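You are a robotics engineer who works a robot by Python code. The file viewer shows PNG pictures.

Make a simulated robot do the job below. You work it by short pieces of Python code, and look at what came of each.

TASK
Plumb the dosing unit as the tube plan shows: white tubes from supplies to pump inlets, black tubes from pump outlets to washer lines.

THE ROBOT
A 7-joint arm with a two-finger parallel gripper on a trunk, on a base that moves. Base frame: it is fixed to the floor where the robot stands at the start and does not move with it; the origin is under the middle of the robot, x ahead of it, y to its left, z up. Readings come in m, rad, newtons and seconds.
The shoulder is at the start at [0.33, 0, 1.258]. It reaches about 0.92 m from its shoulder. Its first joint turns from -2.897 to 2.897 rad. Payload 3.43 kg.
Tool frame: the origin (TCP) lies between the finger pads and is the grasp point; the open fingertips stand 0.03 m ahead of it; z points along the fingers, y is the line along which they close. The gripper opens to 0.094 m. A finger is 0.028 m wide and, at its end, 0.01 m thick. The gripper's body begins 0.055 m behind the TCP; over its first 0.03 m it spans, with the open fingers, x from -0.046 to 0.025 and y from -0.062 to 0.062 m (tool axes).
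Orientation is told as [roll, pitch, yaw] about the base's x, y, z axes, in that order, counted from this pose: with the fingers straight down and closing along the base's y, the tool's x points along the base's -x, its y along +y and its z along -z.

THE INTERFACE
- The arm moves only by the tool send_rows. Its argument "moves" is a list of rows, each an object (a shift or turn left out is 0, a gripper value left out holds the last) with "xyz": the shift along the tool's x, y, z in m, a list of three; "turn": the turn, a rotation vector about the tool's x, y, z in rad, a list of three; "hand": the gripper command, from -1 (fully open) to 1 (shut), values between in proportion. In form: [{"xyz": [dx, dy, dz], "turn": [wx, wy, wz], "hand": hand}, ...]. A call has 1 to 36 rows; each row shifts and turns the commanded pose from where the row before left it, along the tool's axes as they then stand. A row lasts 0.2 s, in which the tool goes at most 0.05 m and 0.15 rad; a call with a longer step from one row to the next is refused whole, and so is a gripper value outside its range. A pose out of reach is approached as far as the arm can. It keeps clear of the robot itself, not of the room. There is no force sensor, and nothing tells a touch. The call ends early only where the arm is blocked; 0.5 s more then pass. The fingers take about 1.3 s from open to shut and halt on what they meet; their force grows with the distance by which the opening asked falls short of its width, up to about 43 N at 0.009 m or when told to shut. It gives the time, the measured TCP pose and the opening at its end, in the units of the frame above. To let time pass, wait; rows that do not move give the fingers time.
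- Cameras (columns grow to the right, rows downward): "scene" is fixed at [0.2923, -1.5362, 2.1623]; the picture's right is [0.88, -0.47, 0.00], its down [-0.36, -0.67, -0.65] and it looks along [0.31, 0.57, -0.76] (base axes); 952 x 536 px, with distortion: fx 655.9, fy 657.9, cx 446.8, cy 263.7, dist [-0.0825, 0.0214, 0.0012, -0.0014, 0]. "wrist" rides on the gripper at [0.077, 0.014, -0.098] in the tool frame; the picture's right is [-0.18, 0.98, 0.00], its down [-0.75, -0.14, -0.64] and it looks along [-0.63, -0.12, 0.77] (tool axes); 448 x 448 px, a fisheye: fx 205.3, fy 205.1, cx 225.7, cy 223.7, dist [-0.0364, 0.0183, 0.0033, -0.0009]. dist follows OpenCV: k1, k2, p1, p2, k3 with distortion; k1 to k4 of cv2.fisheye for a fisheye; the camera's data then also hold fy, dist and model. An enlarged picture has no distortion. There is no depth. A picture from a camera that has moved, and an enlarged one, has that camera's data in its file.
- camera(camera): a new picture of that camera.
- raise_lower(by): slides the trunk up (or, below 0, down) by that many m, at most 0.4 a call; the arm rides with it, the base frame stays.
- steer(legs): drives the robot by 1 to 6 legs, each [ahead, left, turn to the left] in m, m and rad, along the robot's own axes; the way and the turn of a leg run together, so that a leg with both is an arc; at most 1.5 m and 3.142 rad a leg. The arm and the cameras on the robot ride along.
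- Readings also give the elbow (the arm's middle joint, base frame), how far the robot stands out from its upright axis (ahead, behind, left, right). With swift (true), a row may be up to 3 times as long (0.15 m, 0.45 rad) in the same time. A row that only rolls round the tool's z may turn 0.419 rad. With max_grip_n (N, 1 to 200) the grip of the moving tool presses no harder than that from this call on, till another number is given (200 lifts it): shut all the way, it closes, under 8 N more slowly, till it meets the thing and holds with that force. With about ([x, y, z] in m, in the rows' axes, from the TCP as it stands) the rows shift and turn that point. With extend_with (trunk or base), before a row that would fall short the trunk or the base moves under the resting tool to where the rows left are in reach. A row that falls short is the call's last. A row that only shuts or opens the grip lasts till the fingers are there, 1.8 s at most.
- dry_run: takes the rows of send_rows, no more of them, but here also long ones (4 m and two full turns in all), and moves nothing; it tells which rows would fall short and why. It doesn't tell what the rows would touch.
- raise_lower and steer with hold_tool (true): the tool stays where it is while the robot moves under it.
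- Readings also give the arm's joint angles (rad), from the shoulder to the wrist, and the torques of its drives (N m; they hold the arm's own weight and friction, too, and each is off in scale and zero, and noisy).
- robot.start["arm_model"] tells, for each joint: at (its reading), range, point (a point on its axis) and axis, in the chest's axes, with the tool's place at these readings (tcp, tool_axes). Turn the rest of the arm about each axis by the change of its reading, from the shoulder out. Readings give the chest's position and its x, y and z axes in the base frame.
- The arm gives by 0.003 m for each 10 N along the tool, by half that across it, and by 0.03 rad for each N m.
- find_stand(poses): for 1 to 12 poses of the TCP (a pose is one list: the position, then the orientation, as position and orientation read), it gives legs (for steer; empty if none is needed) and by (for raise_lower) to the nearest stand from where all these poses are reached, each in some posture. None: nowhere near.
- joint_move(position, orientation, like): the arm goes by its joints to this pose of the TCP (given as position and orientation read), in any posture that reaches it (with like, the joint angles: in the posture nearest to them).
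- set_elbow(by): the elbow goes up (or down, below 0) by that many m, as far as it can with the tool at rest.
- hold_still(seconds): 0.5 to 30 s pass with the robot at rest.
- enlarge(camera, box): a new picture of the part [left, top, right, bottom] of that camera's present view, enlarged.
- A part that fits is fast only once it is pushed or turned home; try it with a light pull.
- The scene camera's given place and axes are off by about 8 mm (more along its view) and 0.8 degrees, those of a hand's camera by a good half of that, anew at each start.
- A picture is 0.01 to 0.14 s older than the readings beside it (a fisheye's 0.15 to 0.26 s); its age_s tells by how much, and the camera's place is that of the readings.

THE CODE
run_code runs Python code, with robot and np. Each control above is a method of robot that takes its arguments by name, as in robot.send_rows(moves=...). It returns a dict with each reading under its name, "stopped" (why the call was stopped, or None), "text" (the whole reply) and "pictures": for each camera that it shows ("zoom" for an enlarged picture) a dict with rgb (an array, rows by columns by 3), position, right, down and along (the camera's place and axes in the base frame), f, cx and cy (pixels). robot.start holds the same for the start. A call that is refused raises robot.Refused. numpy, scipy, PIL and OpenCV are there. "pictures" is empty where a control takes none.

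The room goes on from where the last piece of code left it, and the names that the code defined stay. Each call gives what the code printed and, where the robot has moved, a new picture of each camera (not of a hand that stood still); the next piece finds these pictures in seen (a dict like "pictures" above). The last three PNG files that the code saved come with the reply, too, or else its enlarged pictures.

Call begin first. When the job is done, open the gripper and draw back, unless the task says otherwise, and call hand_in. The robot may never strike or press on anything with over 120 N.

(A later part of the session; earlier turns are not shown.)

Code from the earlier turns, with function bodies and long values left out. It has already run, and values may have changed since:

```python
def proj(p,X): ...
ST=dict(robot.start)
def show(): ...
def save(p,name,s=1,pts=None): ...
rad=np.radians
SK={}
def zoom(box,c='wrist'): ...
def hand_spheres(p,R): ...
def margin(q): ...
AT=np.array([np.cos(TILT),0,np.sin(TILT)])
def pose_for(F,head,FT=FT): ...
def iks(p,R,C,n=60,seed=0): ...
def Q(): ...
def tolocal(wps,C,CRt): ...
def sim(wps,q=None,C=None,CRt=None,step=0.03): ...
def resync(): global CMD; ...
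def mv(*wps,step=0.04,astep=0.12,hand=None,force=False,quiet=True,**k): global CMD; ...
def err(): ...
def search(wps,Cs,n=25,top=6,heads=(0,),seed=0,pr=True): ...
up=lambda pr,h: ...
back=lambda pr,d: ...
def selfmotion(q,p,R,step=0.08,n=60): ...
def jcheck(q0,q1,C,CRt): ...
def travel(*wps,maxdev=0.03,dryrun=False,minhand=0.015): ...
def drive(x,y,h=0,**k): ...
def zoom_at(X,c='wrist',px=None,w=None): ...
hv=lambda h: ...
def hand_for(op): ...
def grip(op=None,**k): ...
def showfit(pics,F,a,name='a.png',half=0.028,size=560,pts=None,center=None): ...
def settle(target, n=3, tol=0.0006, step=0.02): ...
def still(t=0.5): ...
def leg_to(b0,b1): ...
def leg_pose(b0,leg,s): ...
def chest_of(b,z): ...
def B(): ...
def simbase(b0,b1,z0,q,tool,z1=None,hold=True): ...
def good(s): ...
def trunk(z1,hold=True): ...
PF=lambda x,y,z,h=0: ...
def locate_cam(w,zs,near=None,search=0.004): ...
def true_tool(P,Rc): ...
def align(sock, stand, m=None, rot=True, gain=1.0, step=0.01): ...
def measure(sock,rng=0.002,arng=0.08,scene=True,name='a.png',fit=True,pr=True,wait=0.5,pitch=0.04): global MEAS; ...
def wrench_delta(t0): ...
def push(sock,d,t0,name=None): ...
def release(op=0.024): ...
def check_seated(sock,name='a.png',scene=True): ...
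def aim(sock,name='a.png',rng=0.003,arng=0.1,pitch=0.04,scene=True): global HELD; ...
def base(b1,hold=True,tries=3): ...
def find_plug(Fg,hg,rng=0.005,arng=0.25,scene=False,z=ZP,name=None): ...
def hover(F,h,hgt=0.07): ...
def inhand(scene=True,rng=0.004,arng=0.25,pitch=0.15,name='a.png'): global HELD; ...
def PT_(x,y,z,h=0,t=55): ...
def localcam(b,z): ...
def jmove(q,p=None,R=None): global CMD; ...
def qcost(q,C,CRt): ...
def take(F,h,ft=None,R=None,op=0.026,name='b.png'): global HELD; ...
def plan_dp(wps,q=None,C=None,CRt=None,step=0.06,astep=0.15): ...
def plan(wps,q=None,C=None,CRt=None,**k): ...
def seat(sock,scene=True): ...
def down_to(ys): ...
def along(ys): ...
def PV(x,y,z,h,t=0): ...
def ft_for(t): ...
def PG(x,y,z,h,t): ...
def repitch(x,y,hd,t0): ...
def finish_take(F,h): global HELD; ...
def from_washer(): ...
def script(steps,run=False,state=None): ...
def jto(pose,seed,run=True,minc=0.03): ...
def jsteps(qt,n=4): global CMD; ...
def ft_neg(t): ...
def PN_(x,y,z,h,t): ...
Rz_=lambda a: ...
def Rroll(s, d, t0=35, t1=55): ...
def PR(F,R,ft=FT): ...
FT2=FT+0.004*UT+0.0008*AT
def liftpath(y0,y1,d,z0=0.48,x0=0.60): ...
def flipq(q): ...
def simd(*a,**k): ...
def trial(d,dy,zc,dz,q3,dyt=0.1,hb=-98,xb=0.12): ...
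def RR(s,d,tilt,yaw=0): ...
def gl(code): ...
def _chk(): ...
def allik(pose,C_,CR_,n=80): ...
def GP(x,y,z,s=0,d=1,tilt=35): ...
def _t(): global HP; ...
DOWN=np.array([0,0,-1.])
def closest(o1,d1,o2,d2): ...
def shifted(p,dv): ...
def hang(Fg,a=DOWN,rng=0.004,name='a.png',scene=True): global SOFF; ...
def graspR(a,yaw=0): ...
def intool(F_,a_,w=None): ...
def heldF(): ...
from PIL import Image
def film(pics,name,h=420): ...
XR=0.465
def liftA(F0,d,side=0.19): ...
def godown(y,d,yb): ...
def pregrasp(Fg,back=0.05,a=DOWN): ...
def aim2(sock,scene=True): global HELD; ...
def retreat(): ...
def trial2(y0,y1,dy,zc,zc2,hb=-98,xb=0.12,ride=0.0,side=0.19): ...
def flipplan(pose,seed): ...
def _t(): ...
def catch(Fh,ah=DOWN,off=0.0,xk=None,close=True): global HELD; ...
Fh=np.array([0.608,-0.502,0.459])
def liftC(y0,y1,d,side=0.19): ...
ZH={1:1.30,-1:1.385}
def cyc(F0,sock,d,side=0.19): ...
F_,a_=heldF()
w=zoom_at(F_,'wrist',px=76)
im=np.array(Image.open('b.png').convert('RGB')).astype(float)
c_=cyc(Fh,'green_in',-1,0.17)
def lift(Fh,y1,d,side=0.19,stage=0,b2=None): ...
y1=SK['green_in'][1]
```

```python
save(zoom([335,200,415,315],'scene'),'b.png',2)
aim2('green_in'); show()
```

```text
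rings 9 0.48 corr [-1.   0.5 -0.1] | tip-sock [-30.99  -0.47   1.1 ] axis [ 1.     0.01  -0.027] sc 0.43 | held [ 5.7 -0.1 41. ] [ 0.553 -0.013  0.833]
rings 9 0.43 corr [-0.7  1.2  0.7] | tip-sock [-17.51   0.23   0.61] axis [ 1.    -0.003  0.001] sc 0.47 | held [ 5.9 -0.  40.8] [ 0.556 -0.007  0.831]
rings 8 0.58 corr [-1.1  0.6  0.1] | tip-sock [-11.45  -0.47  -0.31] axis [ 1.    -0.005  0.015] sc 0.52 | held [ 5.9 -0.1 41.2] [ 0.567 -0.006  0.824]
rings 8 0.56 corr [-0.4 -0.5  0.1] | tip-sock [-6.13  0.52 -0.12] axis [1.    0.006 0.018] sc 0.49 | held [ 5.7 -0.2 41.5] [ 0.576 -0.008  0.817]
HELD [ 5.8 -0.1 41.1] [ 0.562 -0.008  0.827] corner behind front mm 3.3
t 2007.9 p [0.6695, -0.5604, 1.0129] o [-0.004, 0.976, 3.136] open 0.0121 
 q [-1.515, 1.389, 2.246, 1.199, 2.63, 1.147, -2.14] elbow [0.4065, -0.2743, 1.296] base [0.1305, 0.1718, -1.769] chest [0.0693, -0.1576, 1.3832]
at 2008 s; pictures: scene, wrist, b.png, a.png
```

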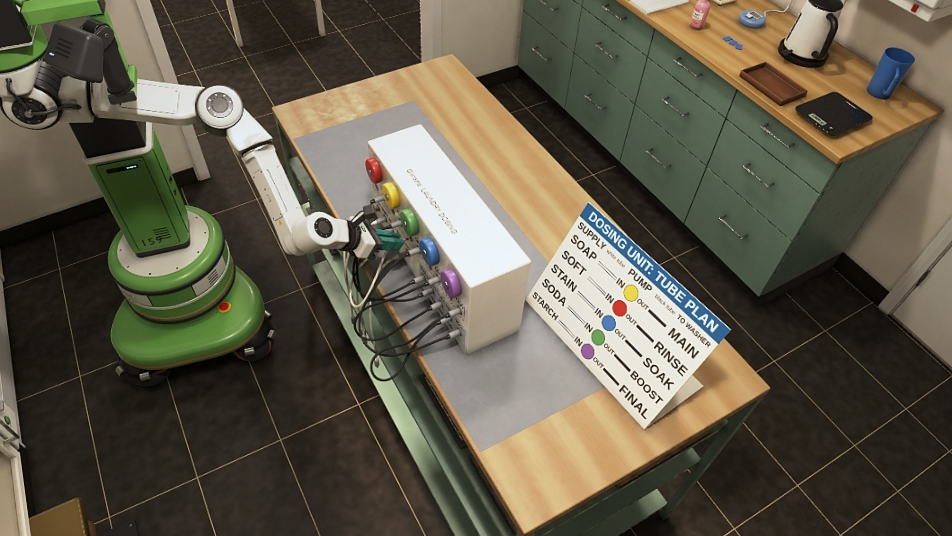

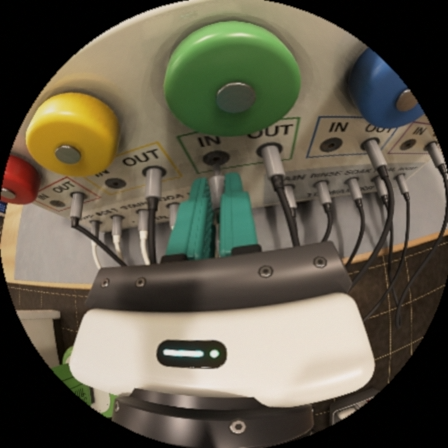

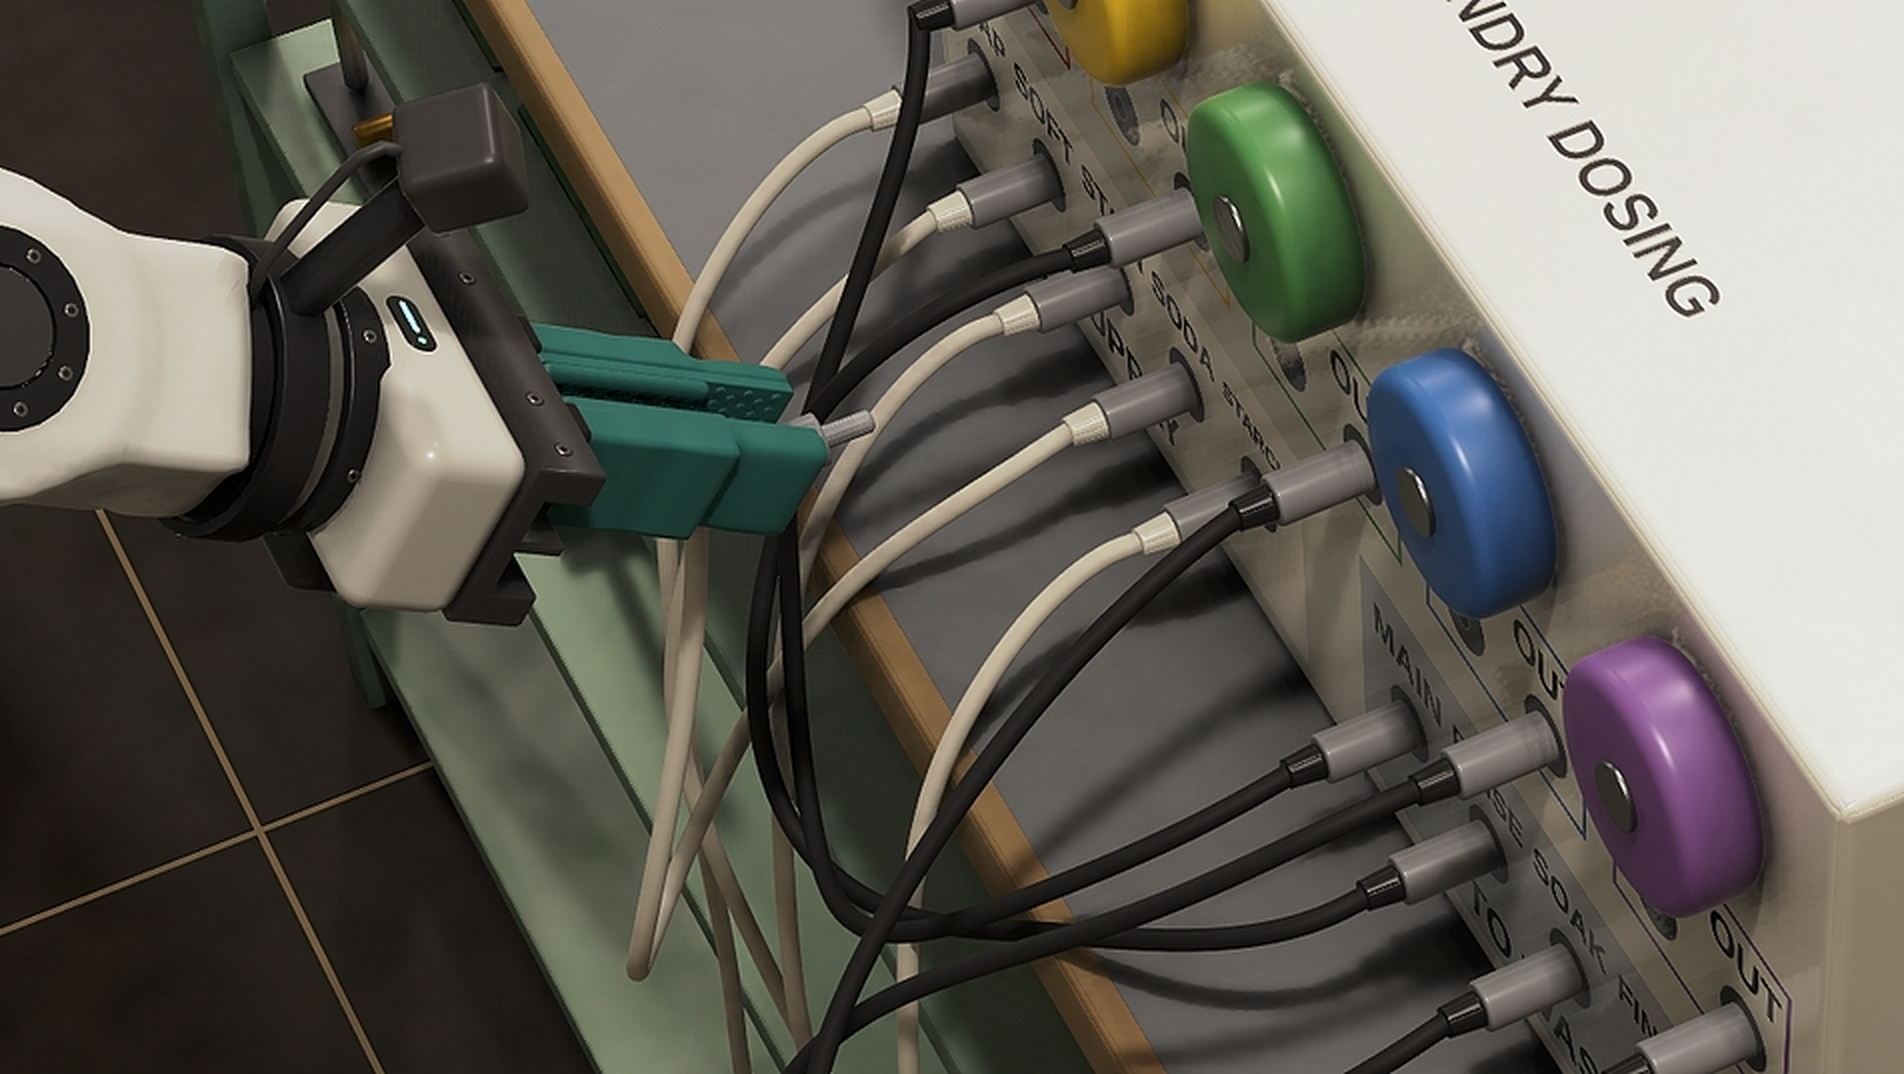

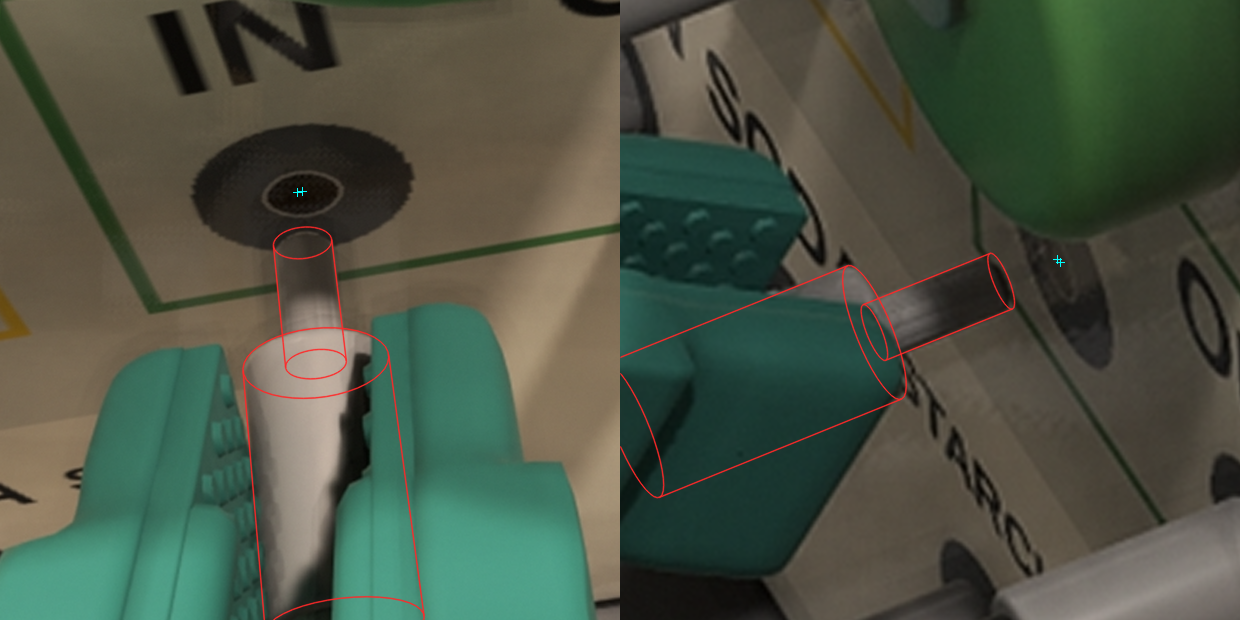

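```python
seat('green_in'); show()
```

```text
aimed [-1.72 -0.39  0.29] [ 1.    -0.003 -0.02 ] 2
-0.1/0N 1.7/-1N 3.2/2N 6.6/4N 8.2/9N 9.0/12N 9.6/15N 13.7/13N 13.7/16N 13.7/2N 13.7/-2N
depth 13.7, after pull 13.7 OK side [-0.1 -0.3]
green_in rings 9 body front - socket, mm [-0.01 -0.02  0.02] axis [ 1.    -0.003 -0.009] 0.54
t 2027.5 p [0.6527, -0.5624, 1.067] o [-0.006, 0.952, 3.127] open 0.024 
 q [-1.566, 1.499, 2.201, 1.393, 2.566, 1.239, -2.115] elbow [0.4259, -0.257, 1.3329] base [0.1305, 0.1718, -1.769] chest [0.0695, -0.1565, 1.3825]
at 2028 s; pictures: scene, wrist, b.png
```

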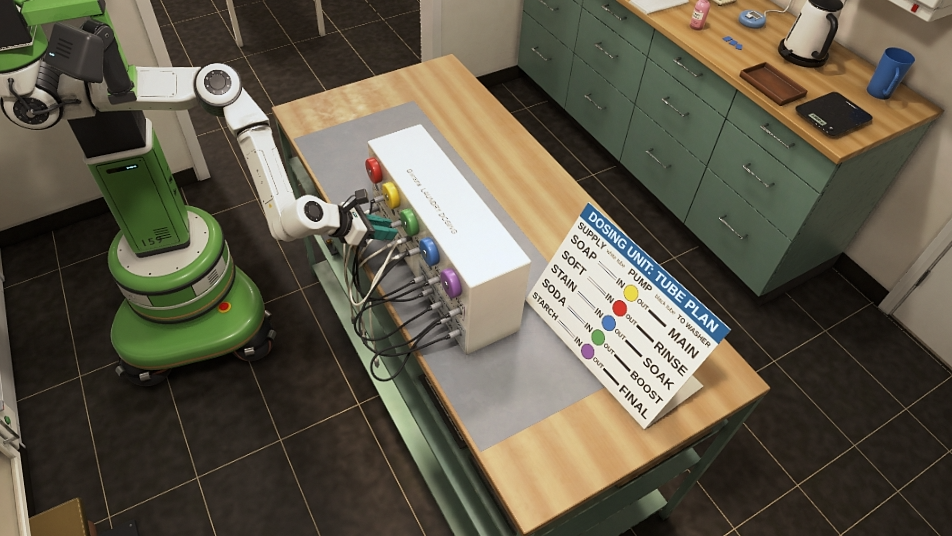

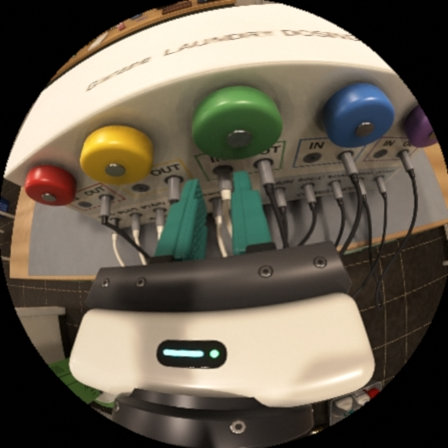

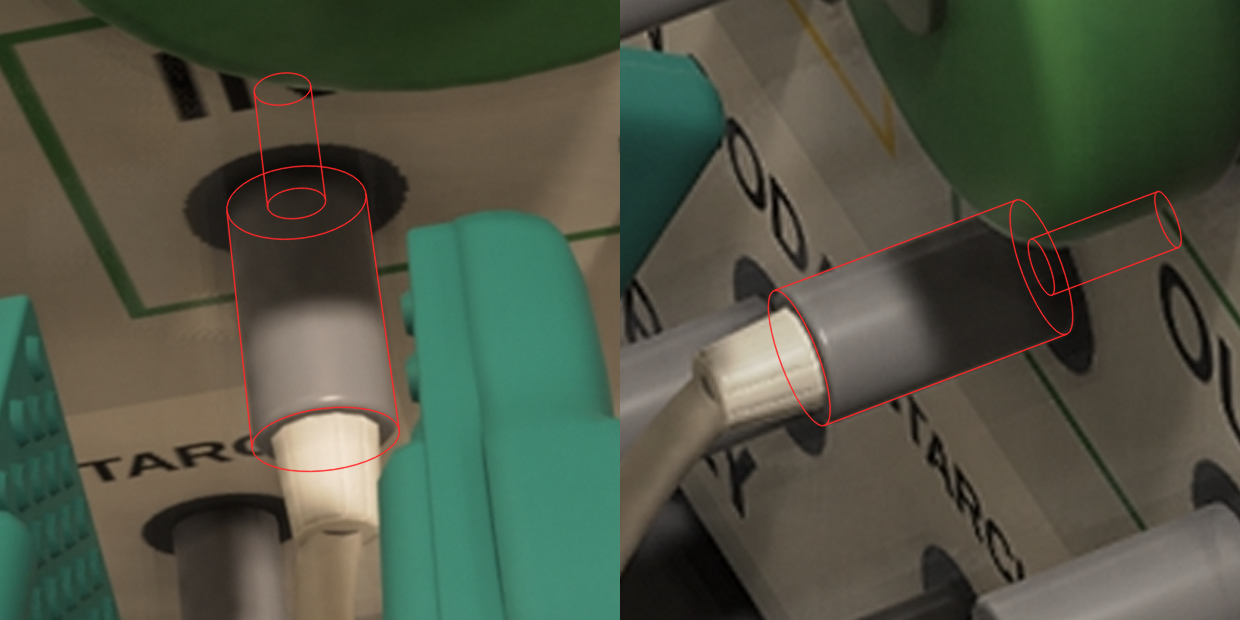

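```python
def godown2(ynow,y,d=-1):
    return [('t',GP(0.60,ynow,1.06,1,d,48),GP(0.49,ynow,1.02,1,d,38)),('t',GP(XR,(y+ynow)/2,0.98,0.75,d,32),GP(XR,y,0.95,0.5,d,28),GP(XR,y,0.91,0,d,28)),('Z',1.05),('t',GP(0.52,y,0.53))]
Fg=HP['STAIN']+np.array([0.002,0,0.0]); print(Fg)
st=godown2(-0.561,Fg[1]); c_=cyc(Fg,'blue_in',-1,0.19)
_=script(st+c_[:5]+[('b',[0.13,0.07,rad(-101)])]+c_[5:])
```

```text
[ 0.6076 -0.4424  0.457 ]
t  {'ok': True, 'margin': 0.282, 'arm': 0.149, 'hand': 0.082, 'jump': 0, 'q': array([-1.61,  1.39,  1.99,  1.86,  2.44,  1.6 , -2.2 ])}
t  {'ok': True, 'margin': 0.304, 'arm': 0.279, 'hand': 0.219, 'jump': 0, 'q': array([-1.91,  1.3 ,  2.21,  1.99,  2.56,  1.4 ,  0.95])}
Z  {'ok': True, 'margin': 0.304, 'arm': 0.154, 'hand': 0.156, 'jump': 0.0, 'bx': (np.float64(0.13), np.float64(0.13)), 'q': array([-1.91,  1.3 ,  2.21,  1.99,  2.56,  1.4 ,  0.95])}
t  {'ok': True, 'margin': 0.195, 'arm': 0.153, 'hand': 0.115, 'jump': 0, 'q': array([-1.82,  1.3 ,  2.36,  1.76,  2.67,  1.25,  0.85])}
m  {'ok': np.True_, 'margin': 0.19, 'arm': 0.082, 'hand': 0.027, 'jump': 0.14, 'q': array([-1.72,  1.18,  2.38,  1.27,  2.62,  0.93,  0.98])}
t  {'ok': True, 'margin': 0.178, 'arm': 0.082, 'hand': 0.027, 'jump': 0, 'q': array([-1.45,  1.26,  1.88,  1.55,  2.34,  1.48, -0.49])}
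Z  {'ok': True, 'margin': 0.523, 'arm': 0.183, 'hand': 0.148, 'jump': 0.0, 'bx': (np.float64(0.13), np.float64(0.13)), 'q': array([-1.45,  1.26,  1.88,  1.55,  2.34,  1.48, -0.49])}
t  {'ok': True, 'margin': 0.448, 'arm': 0.286, 'hand': 0.224, 'jump': 0, 'q': array([-1.42,  1.26,  1.93,  1.55,  2.41,  1.5 , -1.33])}
t  {'ok': True, 'margin': 0.389, 'arm': 0.292, 'hand': 0.228, 'jump': 0, 'q': array([-1.41,  1.28,  1.95,  1.55,  2.46,  1.54, -2.15])}
b  {'ok': np.True_, 'margin': 0.295, 'arm': 0.265, 'hand': 0.228, 'jump': 0.13, 'bx': (np.float64(0.13), np.float64(0.13)), 'q': array([-1.68,  1.29,  2.06,  1.89,  2.57,  1.61, -2.21])}
t  {'ok': True, 'margin': 0.209, 'arm': 0.228, 'hand': 0.166, 'jump': 0, 'q': array([-1.57,  1.43,  2.18,  1.61,  2.65,  1.47, -2.24])}
m  {'ok': np.True_, 'margin': 0.209, 'arm': 0.1, 'hand': 0.041, 'jump': 0.13, 'q': array([-1.49,  1.37,  2.22,  1.09,  2.6 ,  1.08, -2.08])}
at 2028 s; pictures: none, as the robot has not moved
```

```python
script(st,True); grip(0.022)
Pg=PR(Fg,graspR(DOWN),FT2); travel((Pg[0]-0.05*Pg[1][:,2],Pg[1])); still(1.5); show()
Fh,ah,_=hang(Fg,rng=0.004,scene=False,name='a.png'); print(Fh,ah,_)
print(hang(HP['P4']+[0.002,0,0],rng=0.004,scene=False,name='b.png'))
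save(zoom([330,200,440,380],'scene'),'c.png',1)
```

```text
t 2044.0 p [0.5588, -0.442, 0.5369] o [-0.001, -0.612, 0.002] open 0.0219 
 q [-1.81, 1.234, 2.334, 1.522, 2.669, 1.091, 0.963] elbow [0.4126, -0.1689, 0.9061] base [0.1305, 0.1718, -1.769] chest [0.0693, -0.1559, 1.0505]
[ 0.6059 -0.4423  0.4599] [-0.0128 -0.0509 -0.9986] 0.6027907489067148
(array([ 0.6188, -0.4166,  0.4564]), array([-0.0022, -0.0023, -1.    ]), 0.5582206386713077)
at 2044 s; pictures: scene, wrist, a.png, b.png, c.png
```

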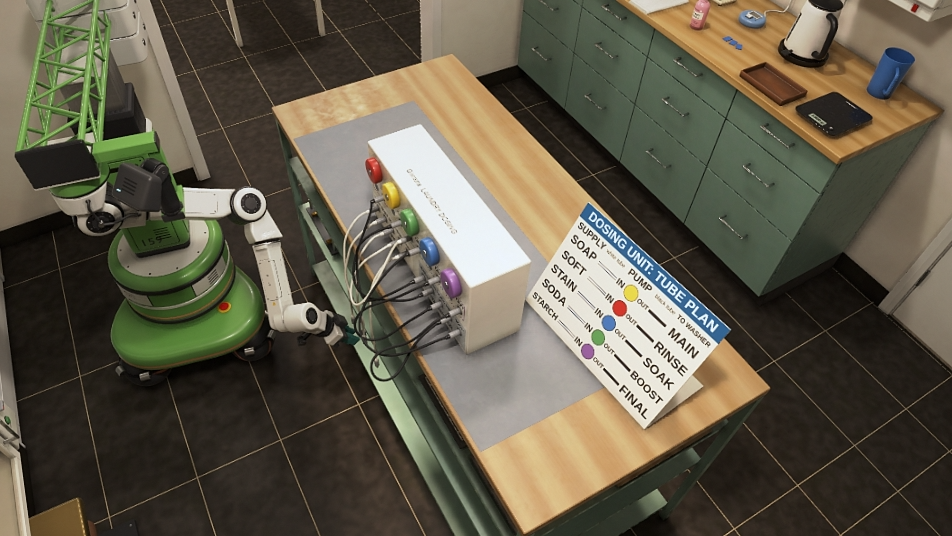

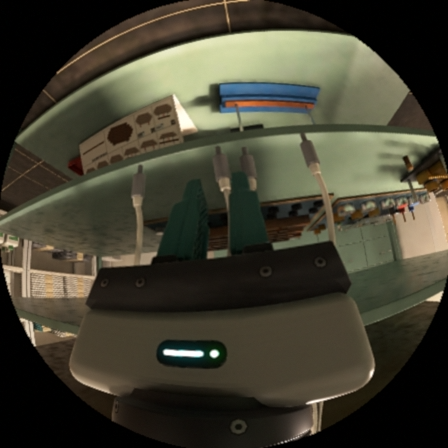

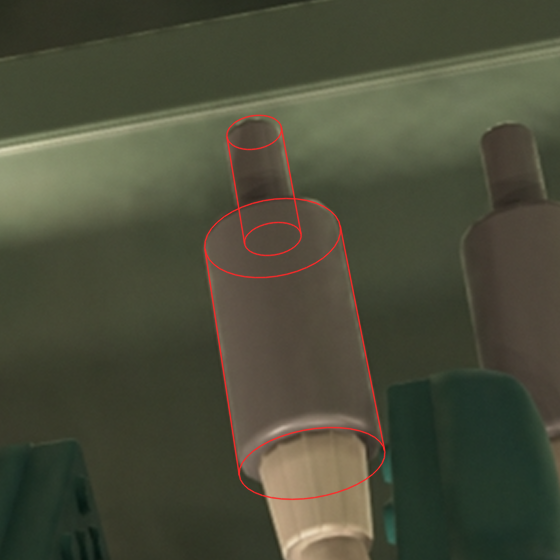

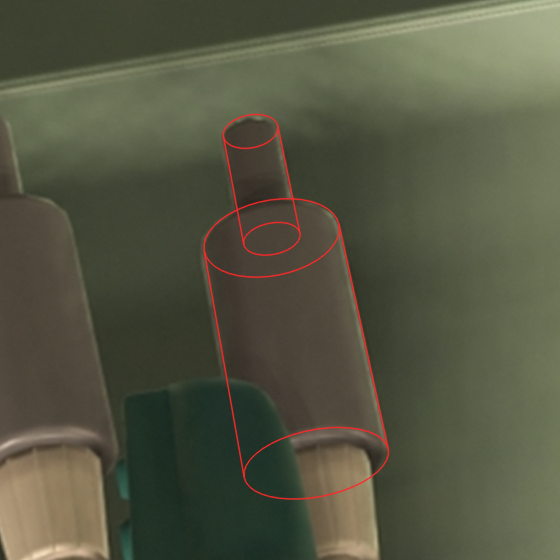

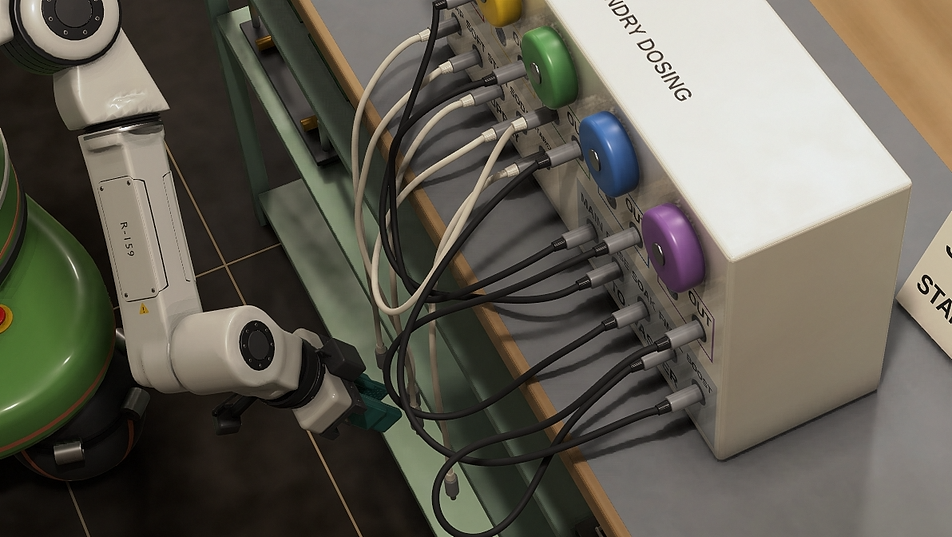

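```python
Fh=np.array([0.607,-0.4418,0.4595])
catch(Fh,off=-0.001)
y1=SK['blue_in'][1]
lift(Fh,y1,-1,0.19,b2=[0.13,0.07,rad(-101)]); show()
```

```text
in tool [ 6.2 -0.5 43.5] [ 0.598 -0.04   0.801] 0.59 world [ 0.607  -0.4426  0.4581]
opening 0.0124
t 2079.2 p [0.5629, -0.6597, 1.0444] o [0.002, 0.961, -3.139] open 0.0124 
 q [-1.583, 1.412, 2.161, 1.618, 2.677, 1.491, -2.224] elbow [0.422, -0.352, 1.3064] base [0.1323, 0.0678, -1.764] chest [0.0709, -0.2559, 1.3854]
at 2080 s; pictures: scene, wrist, b.png, a.png
```

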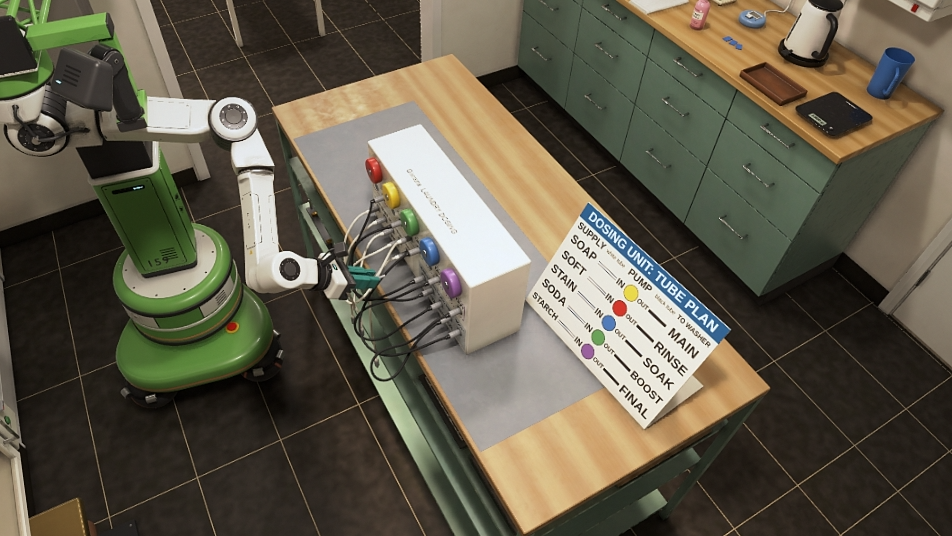

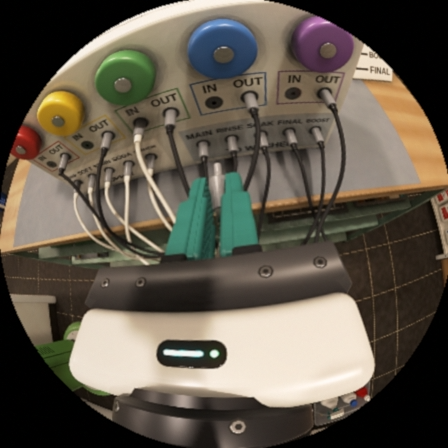

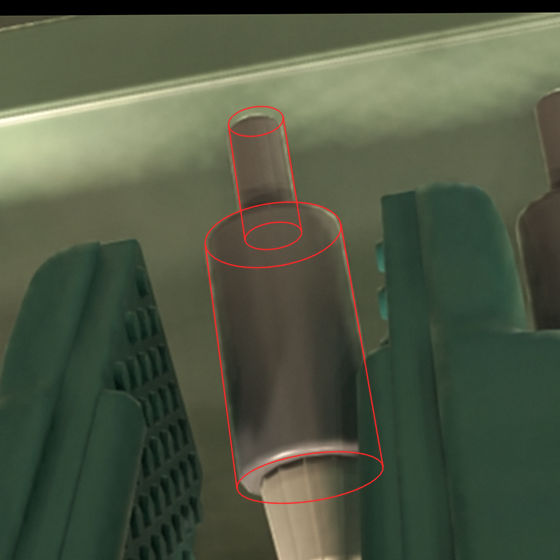

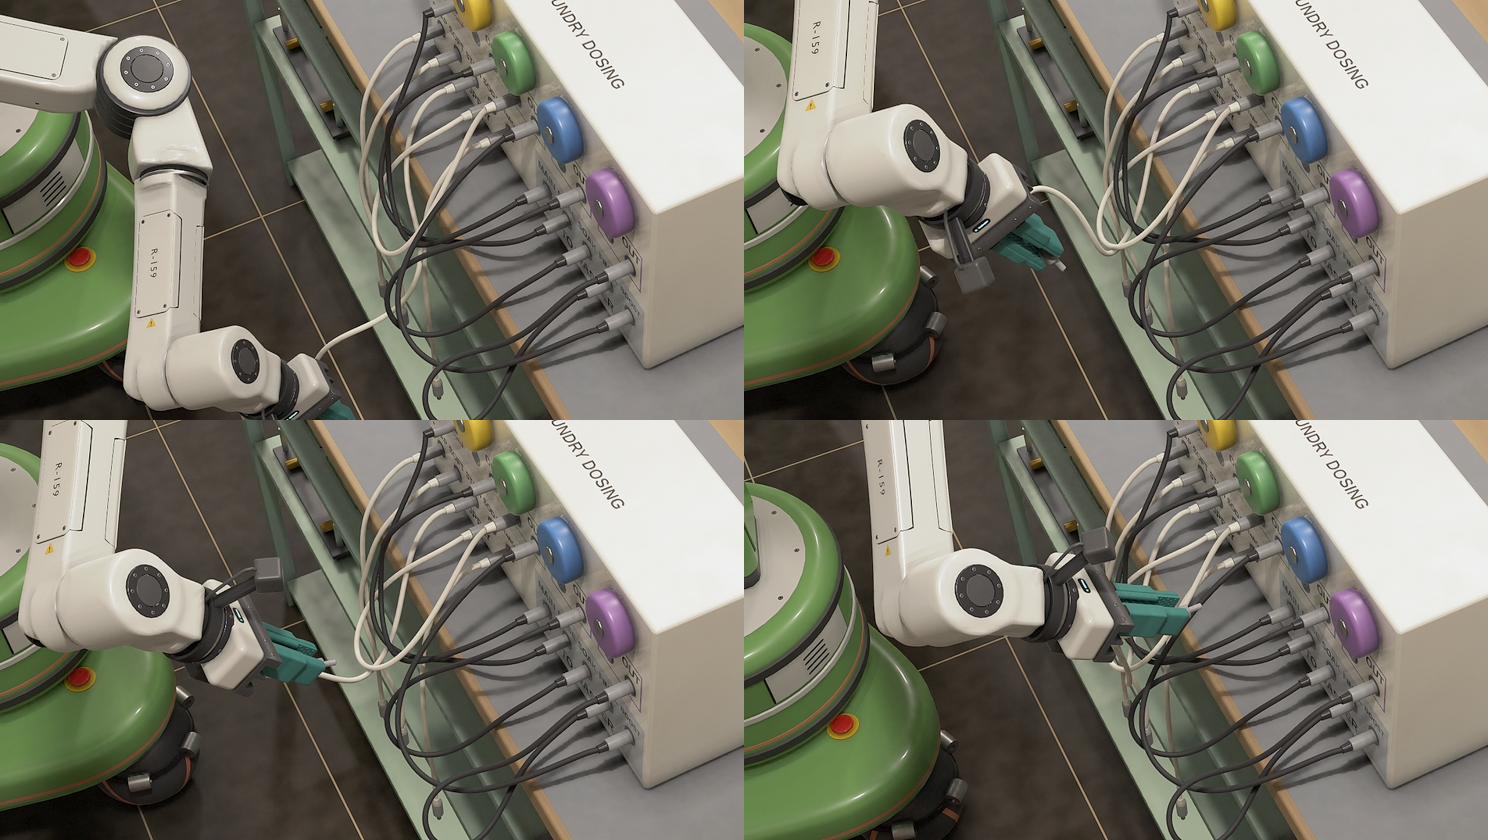

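```python
save(zoom([335,200,415,330],'scene'),'b.png',2)
save(zoom([60,120,210,280],'wrist'),'a.png',2)
```

```text
at 2085 s; pictures: b.png, a.png
```

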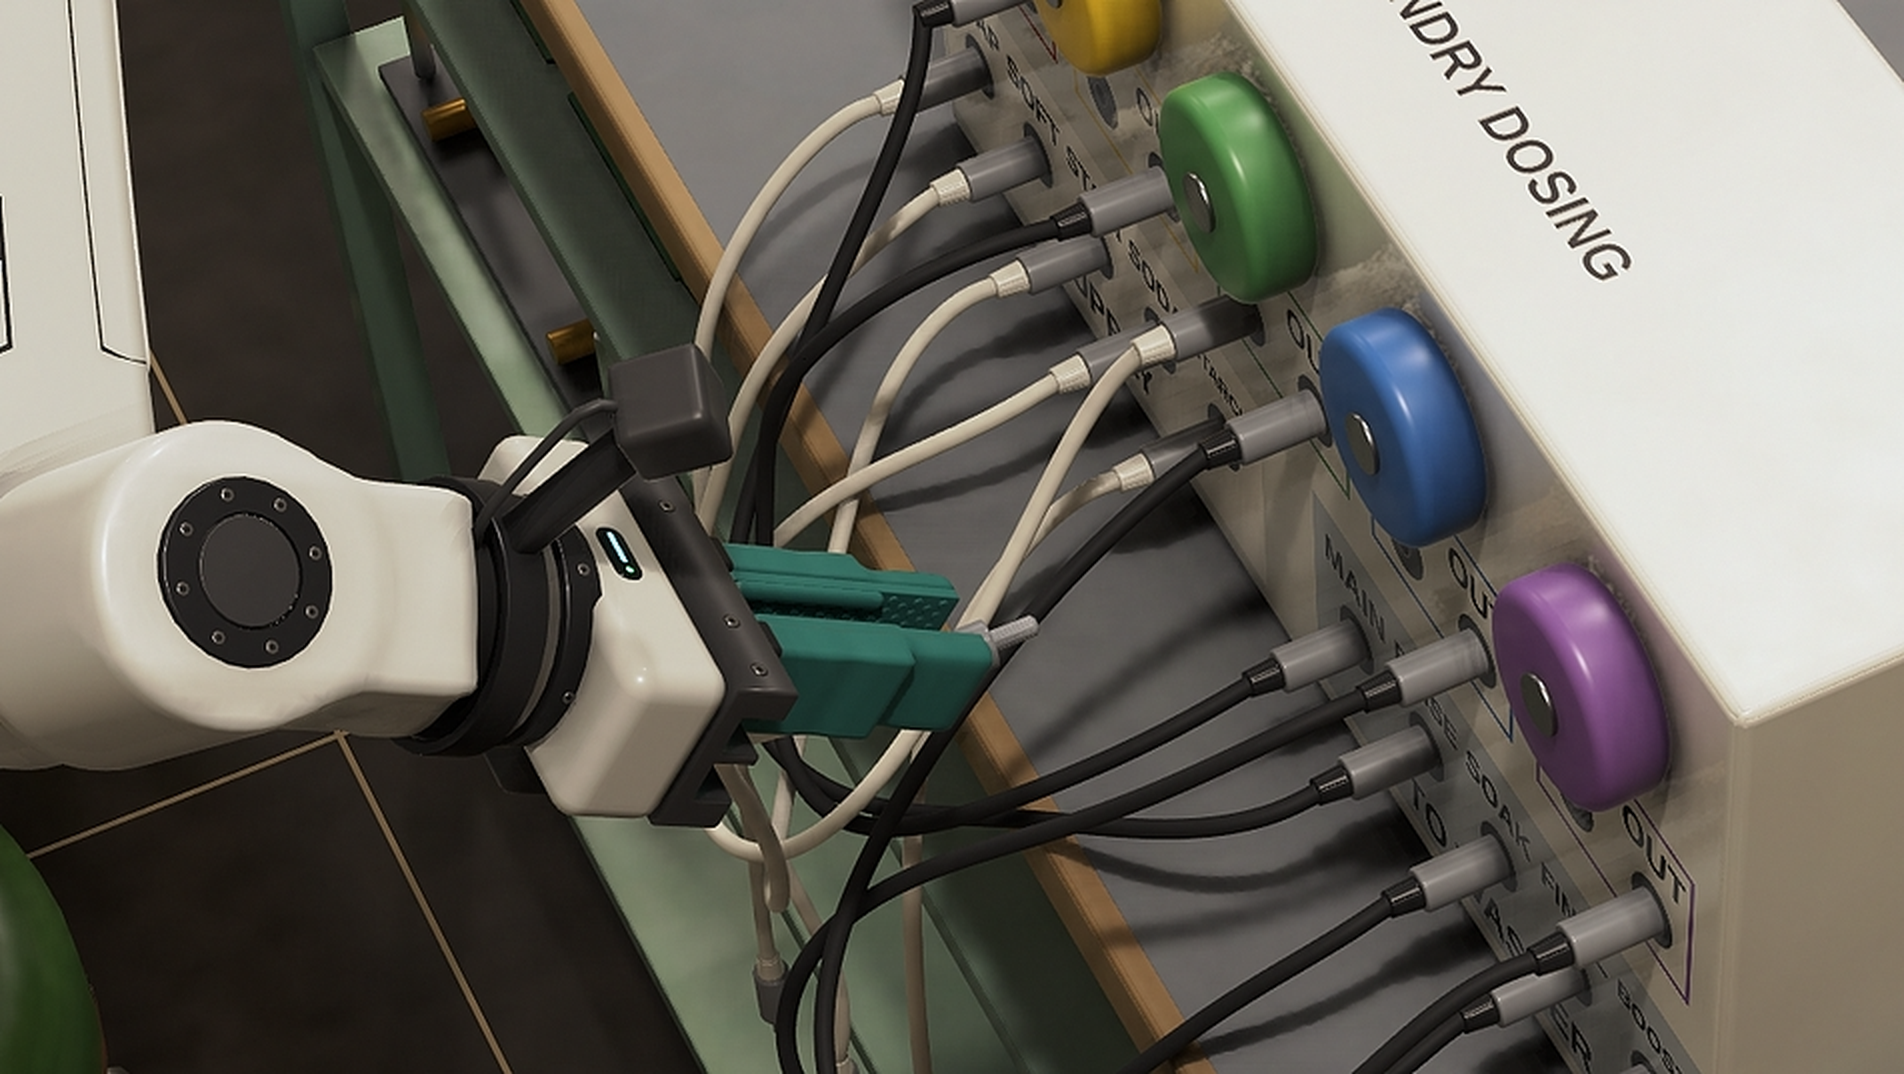

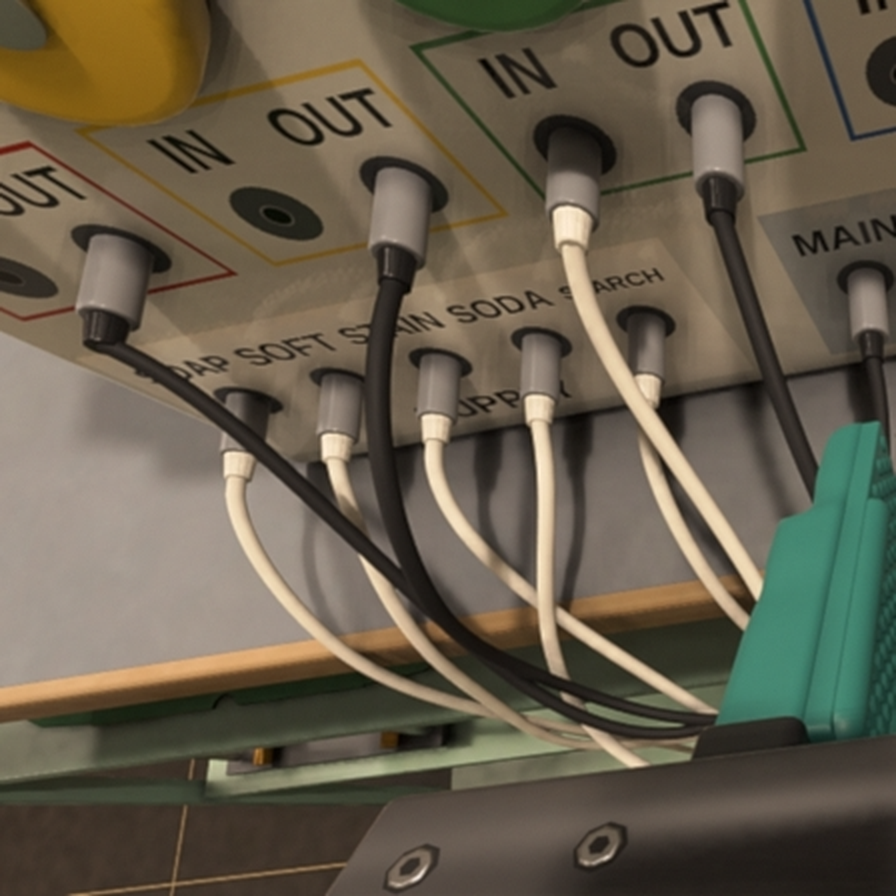

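```python
aim2('blue_in'); show()
```

```text
rings 8 0.48 corr [ 0.4  0.4 -0.4] | tip-sock [-27.63  -1.54   0.27] axis [ 1.     0.003 -0.012] sc 0.57 | held [ 5.4  0.2 43.1] [ 0.565 -0.002  0.825]
rings 8 0.53 corr [-1.1  1.4  0.2] | tip-sock [-18.64   0.68   0.15] axis [1.    0.001 0.   ] sc 0.54 | held [ 5.5  0.2 43. ] [ 0.565 -0.001  0.825]
rings 8 0.64 corr [-0.7  1.8 -0.5] | tip-sock [-11.89   0.63   0.11] axis [1.    0.003 0.018] sc 0.53 | held [ 5.5  0.2 43.2] [ 0.58  -0.003  0.815]
rings 8 0.61 corr [0.4 0.3 0.1] | tip-sock [-5.89 -0.26 -0.82] axis [1.    0.002 0.002] sc 0.53 | held [ 5.3  0.  43.6] [ 0.582 -0.008  0.813]
HELD [ 5.5  0.2 43.2] [ 0.573 -0.003  0.82 ] corner behind front mm 4.7
t 2109.7 p [0.6693, -0.6615, 1.0157] o [0.003, 0.952, 3.136] open 0.0124 
 q [-1.536, 1.358, 2.176, 1.204, 2.655, 1.161, -2.082] elbow [0.4121, -0.3663, 1.2809] base [0.1323, 0.0678, -1.764] chest [0.0709, -0.2559, 1.3854]
at 2113 s; pictures: scene, wrist, a.png
```

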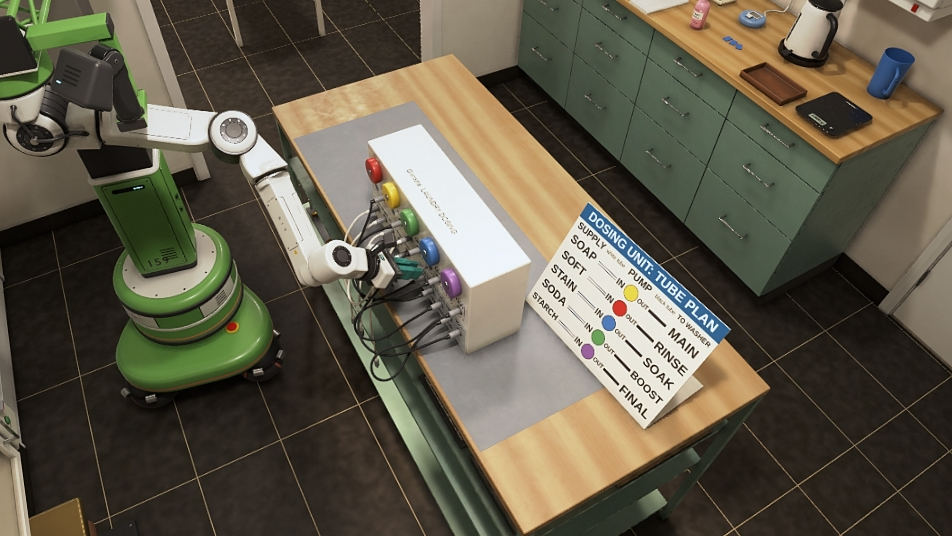

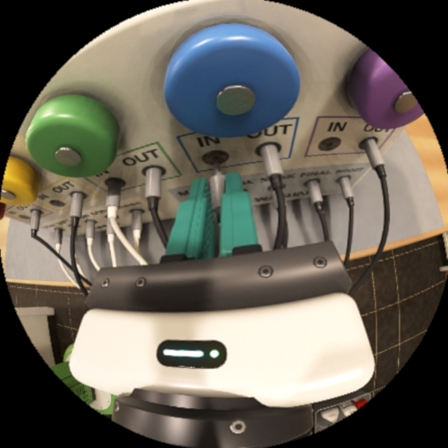

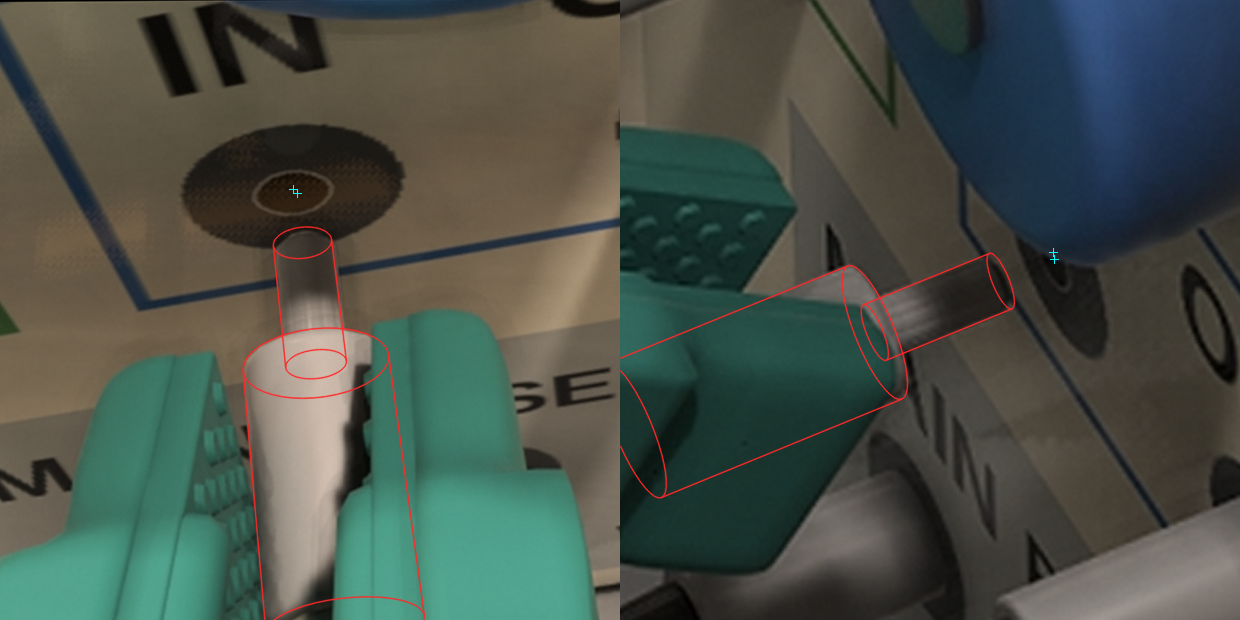

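```python
seat('blue_in'); show()
```

```text
aimed [-1.46 -0.44 -0.03] [ 1.    -0.003 -0.01 ] 1
-1.2/-1N 1.4/0N 2.9/2N 4.5/4N 7.9/6N 8.6/11N 9.2/13N 9.9/17N 13.9/13N 13.9/20N 13.9/1N 13.8/-4N
depth 13.9, after pull 13.8 OK side [-0.1 -0.5]
blue_in rings 8 body front - socket, mm [0.02 0.11 0.03] axis [ 1.    -0.006  0.007] 0.56
t 2183.0 p [0.6497, -0.6618, 1.0678] o [0.001, 0.949, 3.133] open 0.0233 
 q [-1.587, 1.45, 2.133, 1.393, 2.616, 1.274, -2.07] elbow [0.4246, -0.3515, 1.3217] base [0.1323, 0.0678, -1.764] chest [0.071, -0.2562, 1.386]
at 2187 s; pictures: scene, wrist, b.png
```

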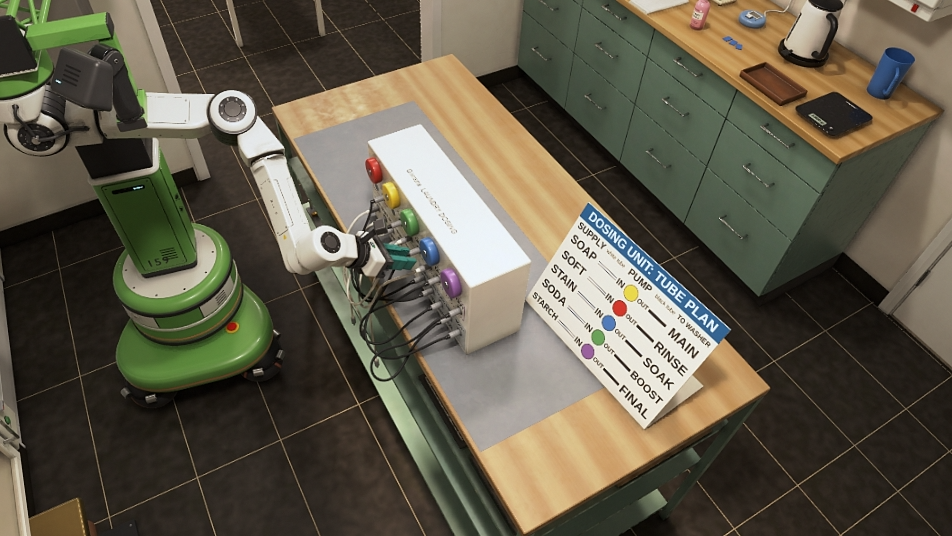

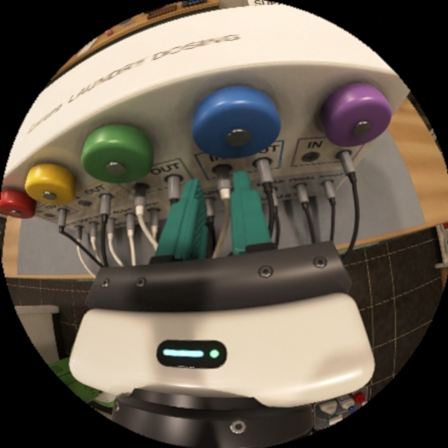

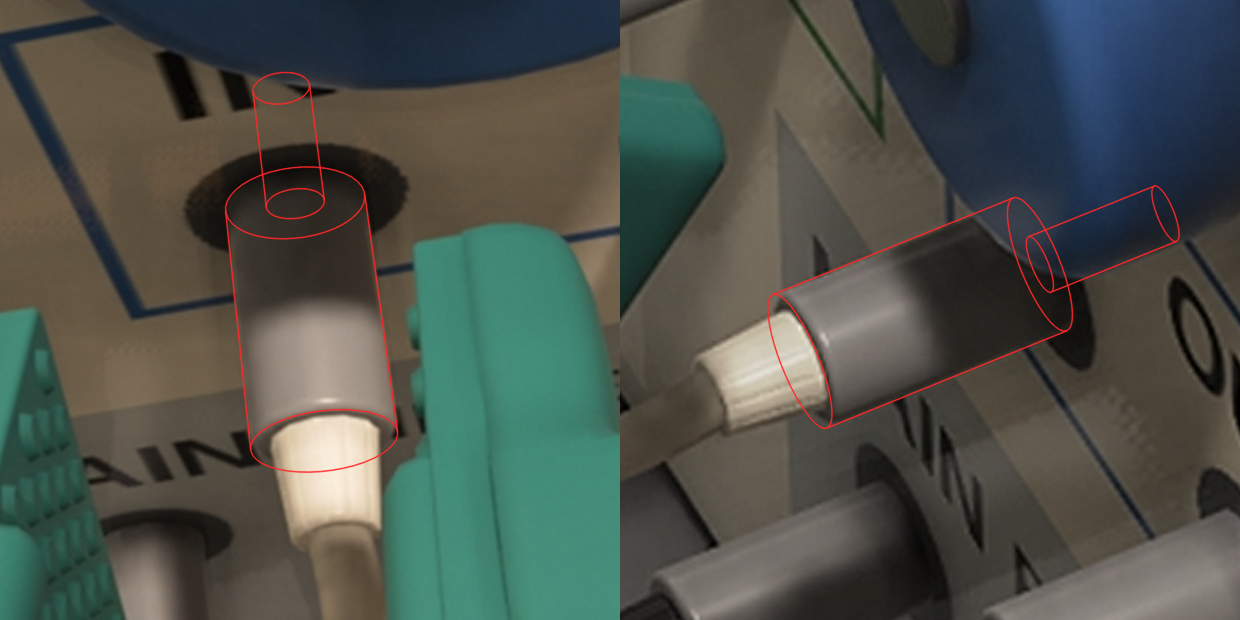

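```python
Fg=HP['STARCH'].copy()
st=godown2(-0.66,Fg[1])
script(st[:1],True); still(2)
pp=[zoom([320,190,470,400],'scene') for i in range(4)]
A_=np.array([p['rgb'].astype(float).mean(2) for p in pp])
import cv2
D_=cv2.GaussianBlur(A_.std(0),(5,5),0)
im=pp[0]['rgb'].copy(); im[D_>5]=[255,0,0]; Image.fromarray(im).resize((1904,1074)).save('a.png'); print((D_>5).sum(),D_.max())
c_=cyc(Fg,'purple_in',-1,0.19)
_=script(st[1:]+c_[:5]+[('b',[0.13,-0.04,rad(-101)])]+c_[5:])
```

```text
59 10.264386396308163
t  {'ok': True, 'margin': 0.274, 'arm': 0.272, 'hand': 0.219, 'jump': 0, 'q': array([-1.94,  1.3 ,  2.24,  2.02,  2.59,  1.4 ,  0.93])}
Z  {'ok': True, 'margin': 0.274, 'arm': 0.151, 'hand': 0.156, 'jump': 0.0, 'bx': (np.float64(0.13), np.float64(0.13)), 'q': array([-1.94,  1.3 ,  2.24,  2.02,  2.59,  1.4 ,  0.93])}
t  {'ok': True, 'margin': 0.169, 'arm': 0.15, 'hand': 0.115, 'jump': 0, 'q': array([-1.85,  1.31,  2.38,  1.79,  2.69,  1.25,  0.84])}
m  {'ok': np.True_, 'margin': 0.169, 'arm': 0.082, 'hand': 0.027, 'jump': 0.13, 'q': array([-1.76,  1.19,  2.4 ,  1.32,  2.66,  0.93,  0.96])}
t  {'ok': True, 'margin': 0.153, 'arm': 0.082, 'hand': 0.027, 'jump': 0, 'q': array([-1.48,  1.29,  1.92,  1.62,  2.33,  1.48, -0.53])}
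Z  {'ok': True, 'margin': 0.53, 'arm': 0.174, 'hand': 0.148, 'jump': 0.0, 'bx': (np.float64(0.13), np.float64(0.13)), 'q': array([-1.48,  1.29,  1.92,  1.62,  2.33,  1.48, -0.53])}
t  {'ok': True, 'margin': 0.457, 'arm': 0.278, 'hand': 0.224, 'jump': 0, 'q': array([-1.45,  1.29,  1.97,  1.61,  2.4 ,  1.5 , -1.38])}
t  {'ok': True, 'margin': 0.372, 'arm': 0.281, 'hand': 0.228, 'jump': 0, 'q': array([-1.45,  1.27,  1.95,  1.61,  2.49,  1.57, -2.15])}
b  {'ok': np.True_, 'margin': 0.26, 'arm': 0.259, 'hand': 0.228, 'jump': 0.12, 'bx': (np.float64(0.13), np.float64(0.13)), 'q': array([-1.74,  1.28,  2.07,  1.95,  2.6 ,  1.63, -2.2 ])}
t  {'ok': True, 'margin': 0.212, 'arm': 0.228, 'hand': 0.166, 'jump': 0, 'q': array([-1.58,  1.46,  2.21,  1.64,  2.65,  1.46, -2.27])}
m  {'ok': np.True_, 'margin': 0.212, 'arm': 0.1, 'hand': 0.041, 'jump': 0.12, 'q': array([-1.52,  1.39,  2.25,  1.14,  2.61,  1.08, -2.1 ])}
at 2197 s; pictures: scene, wrist, a.png
```

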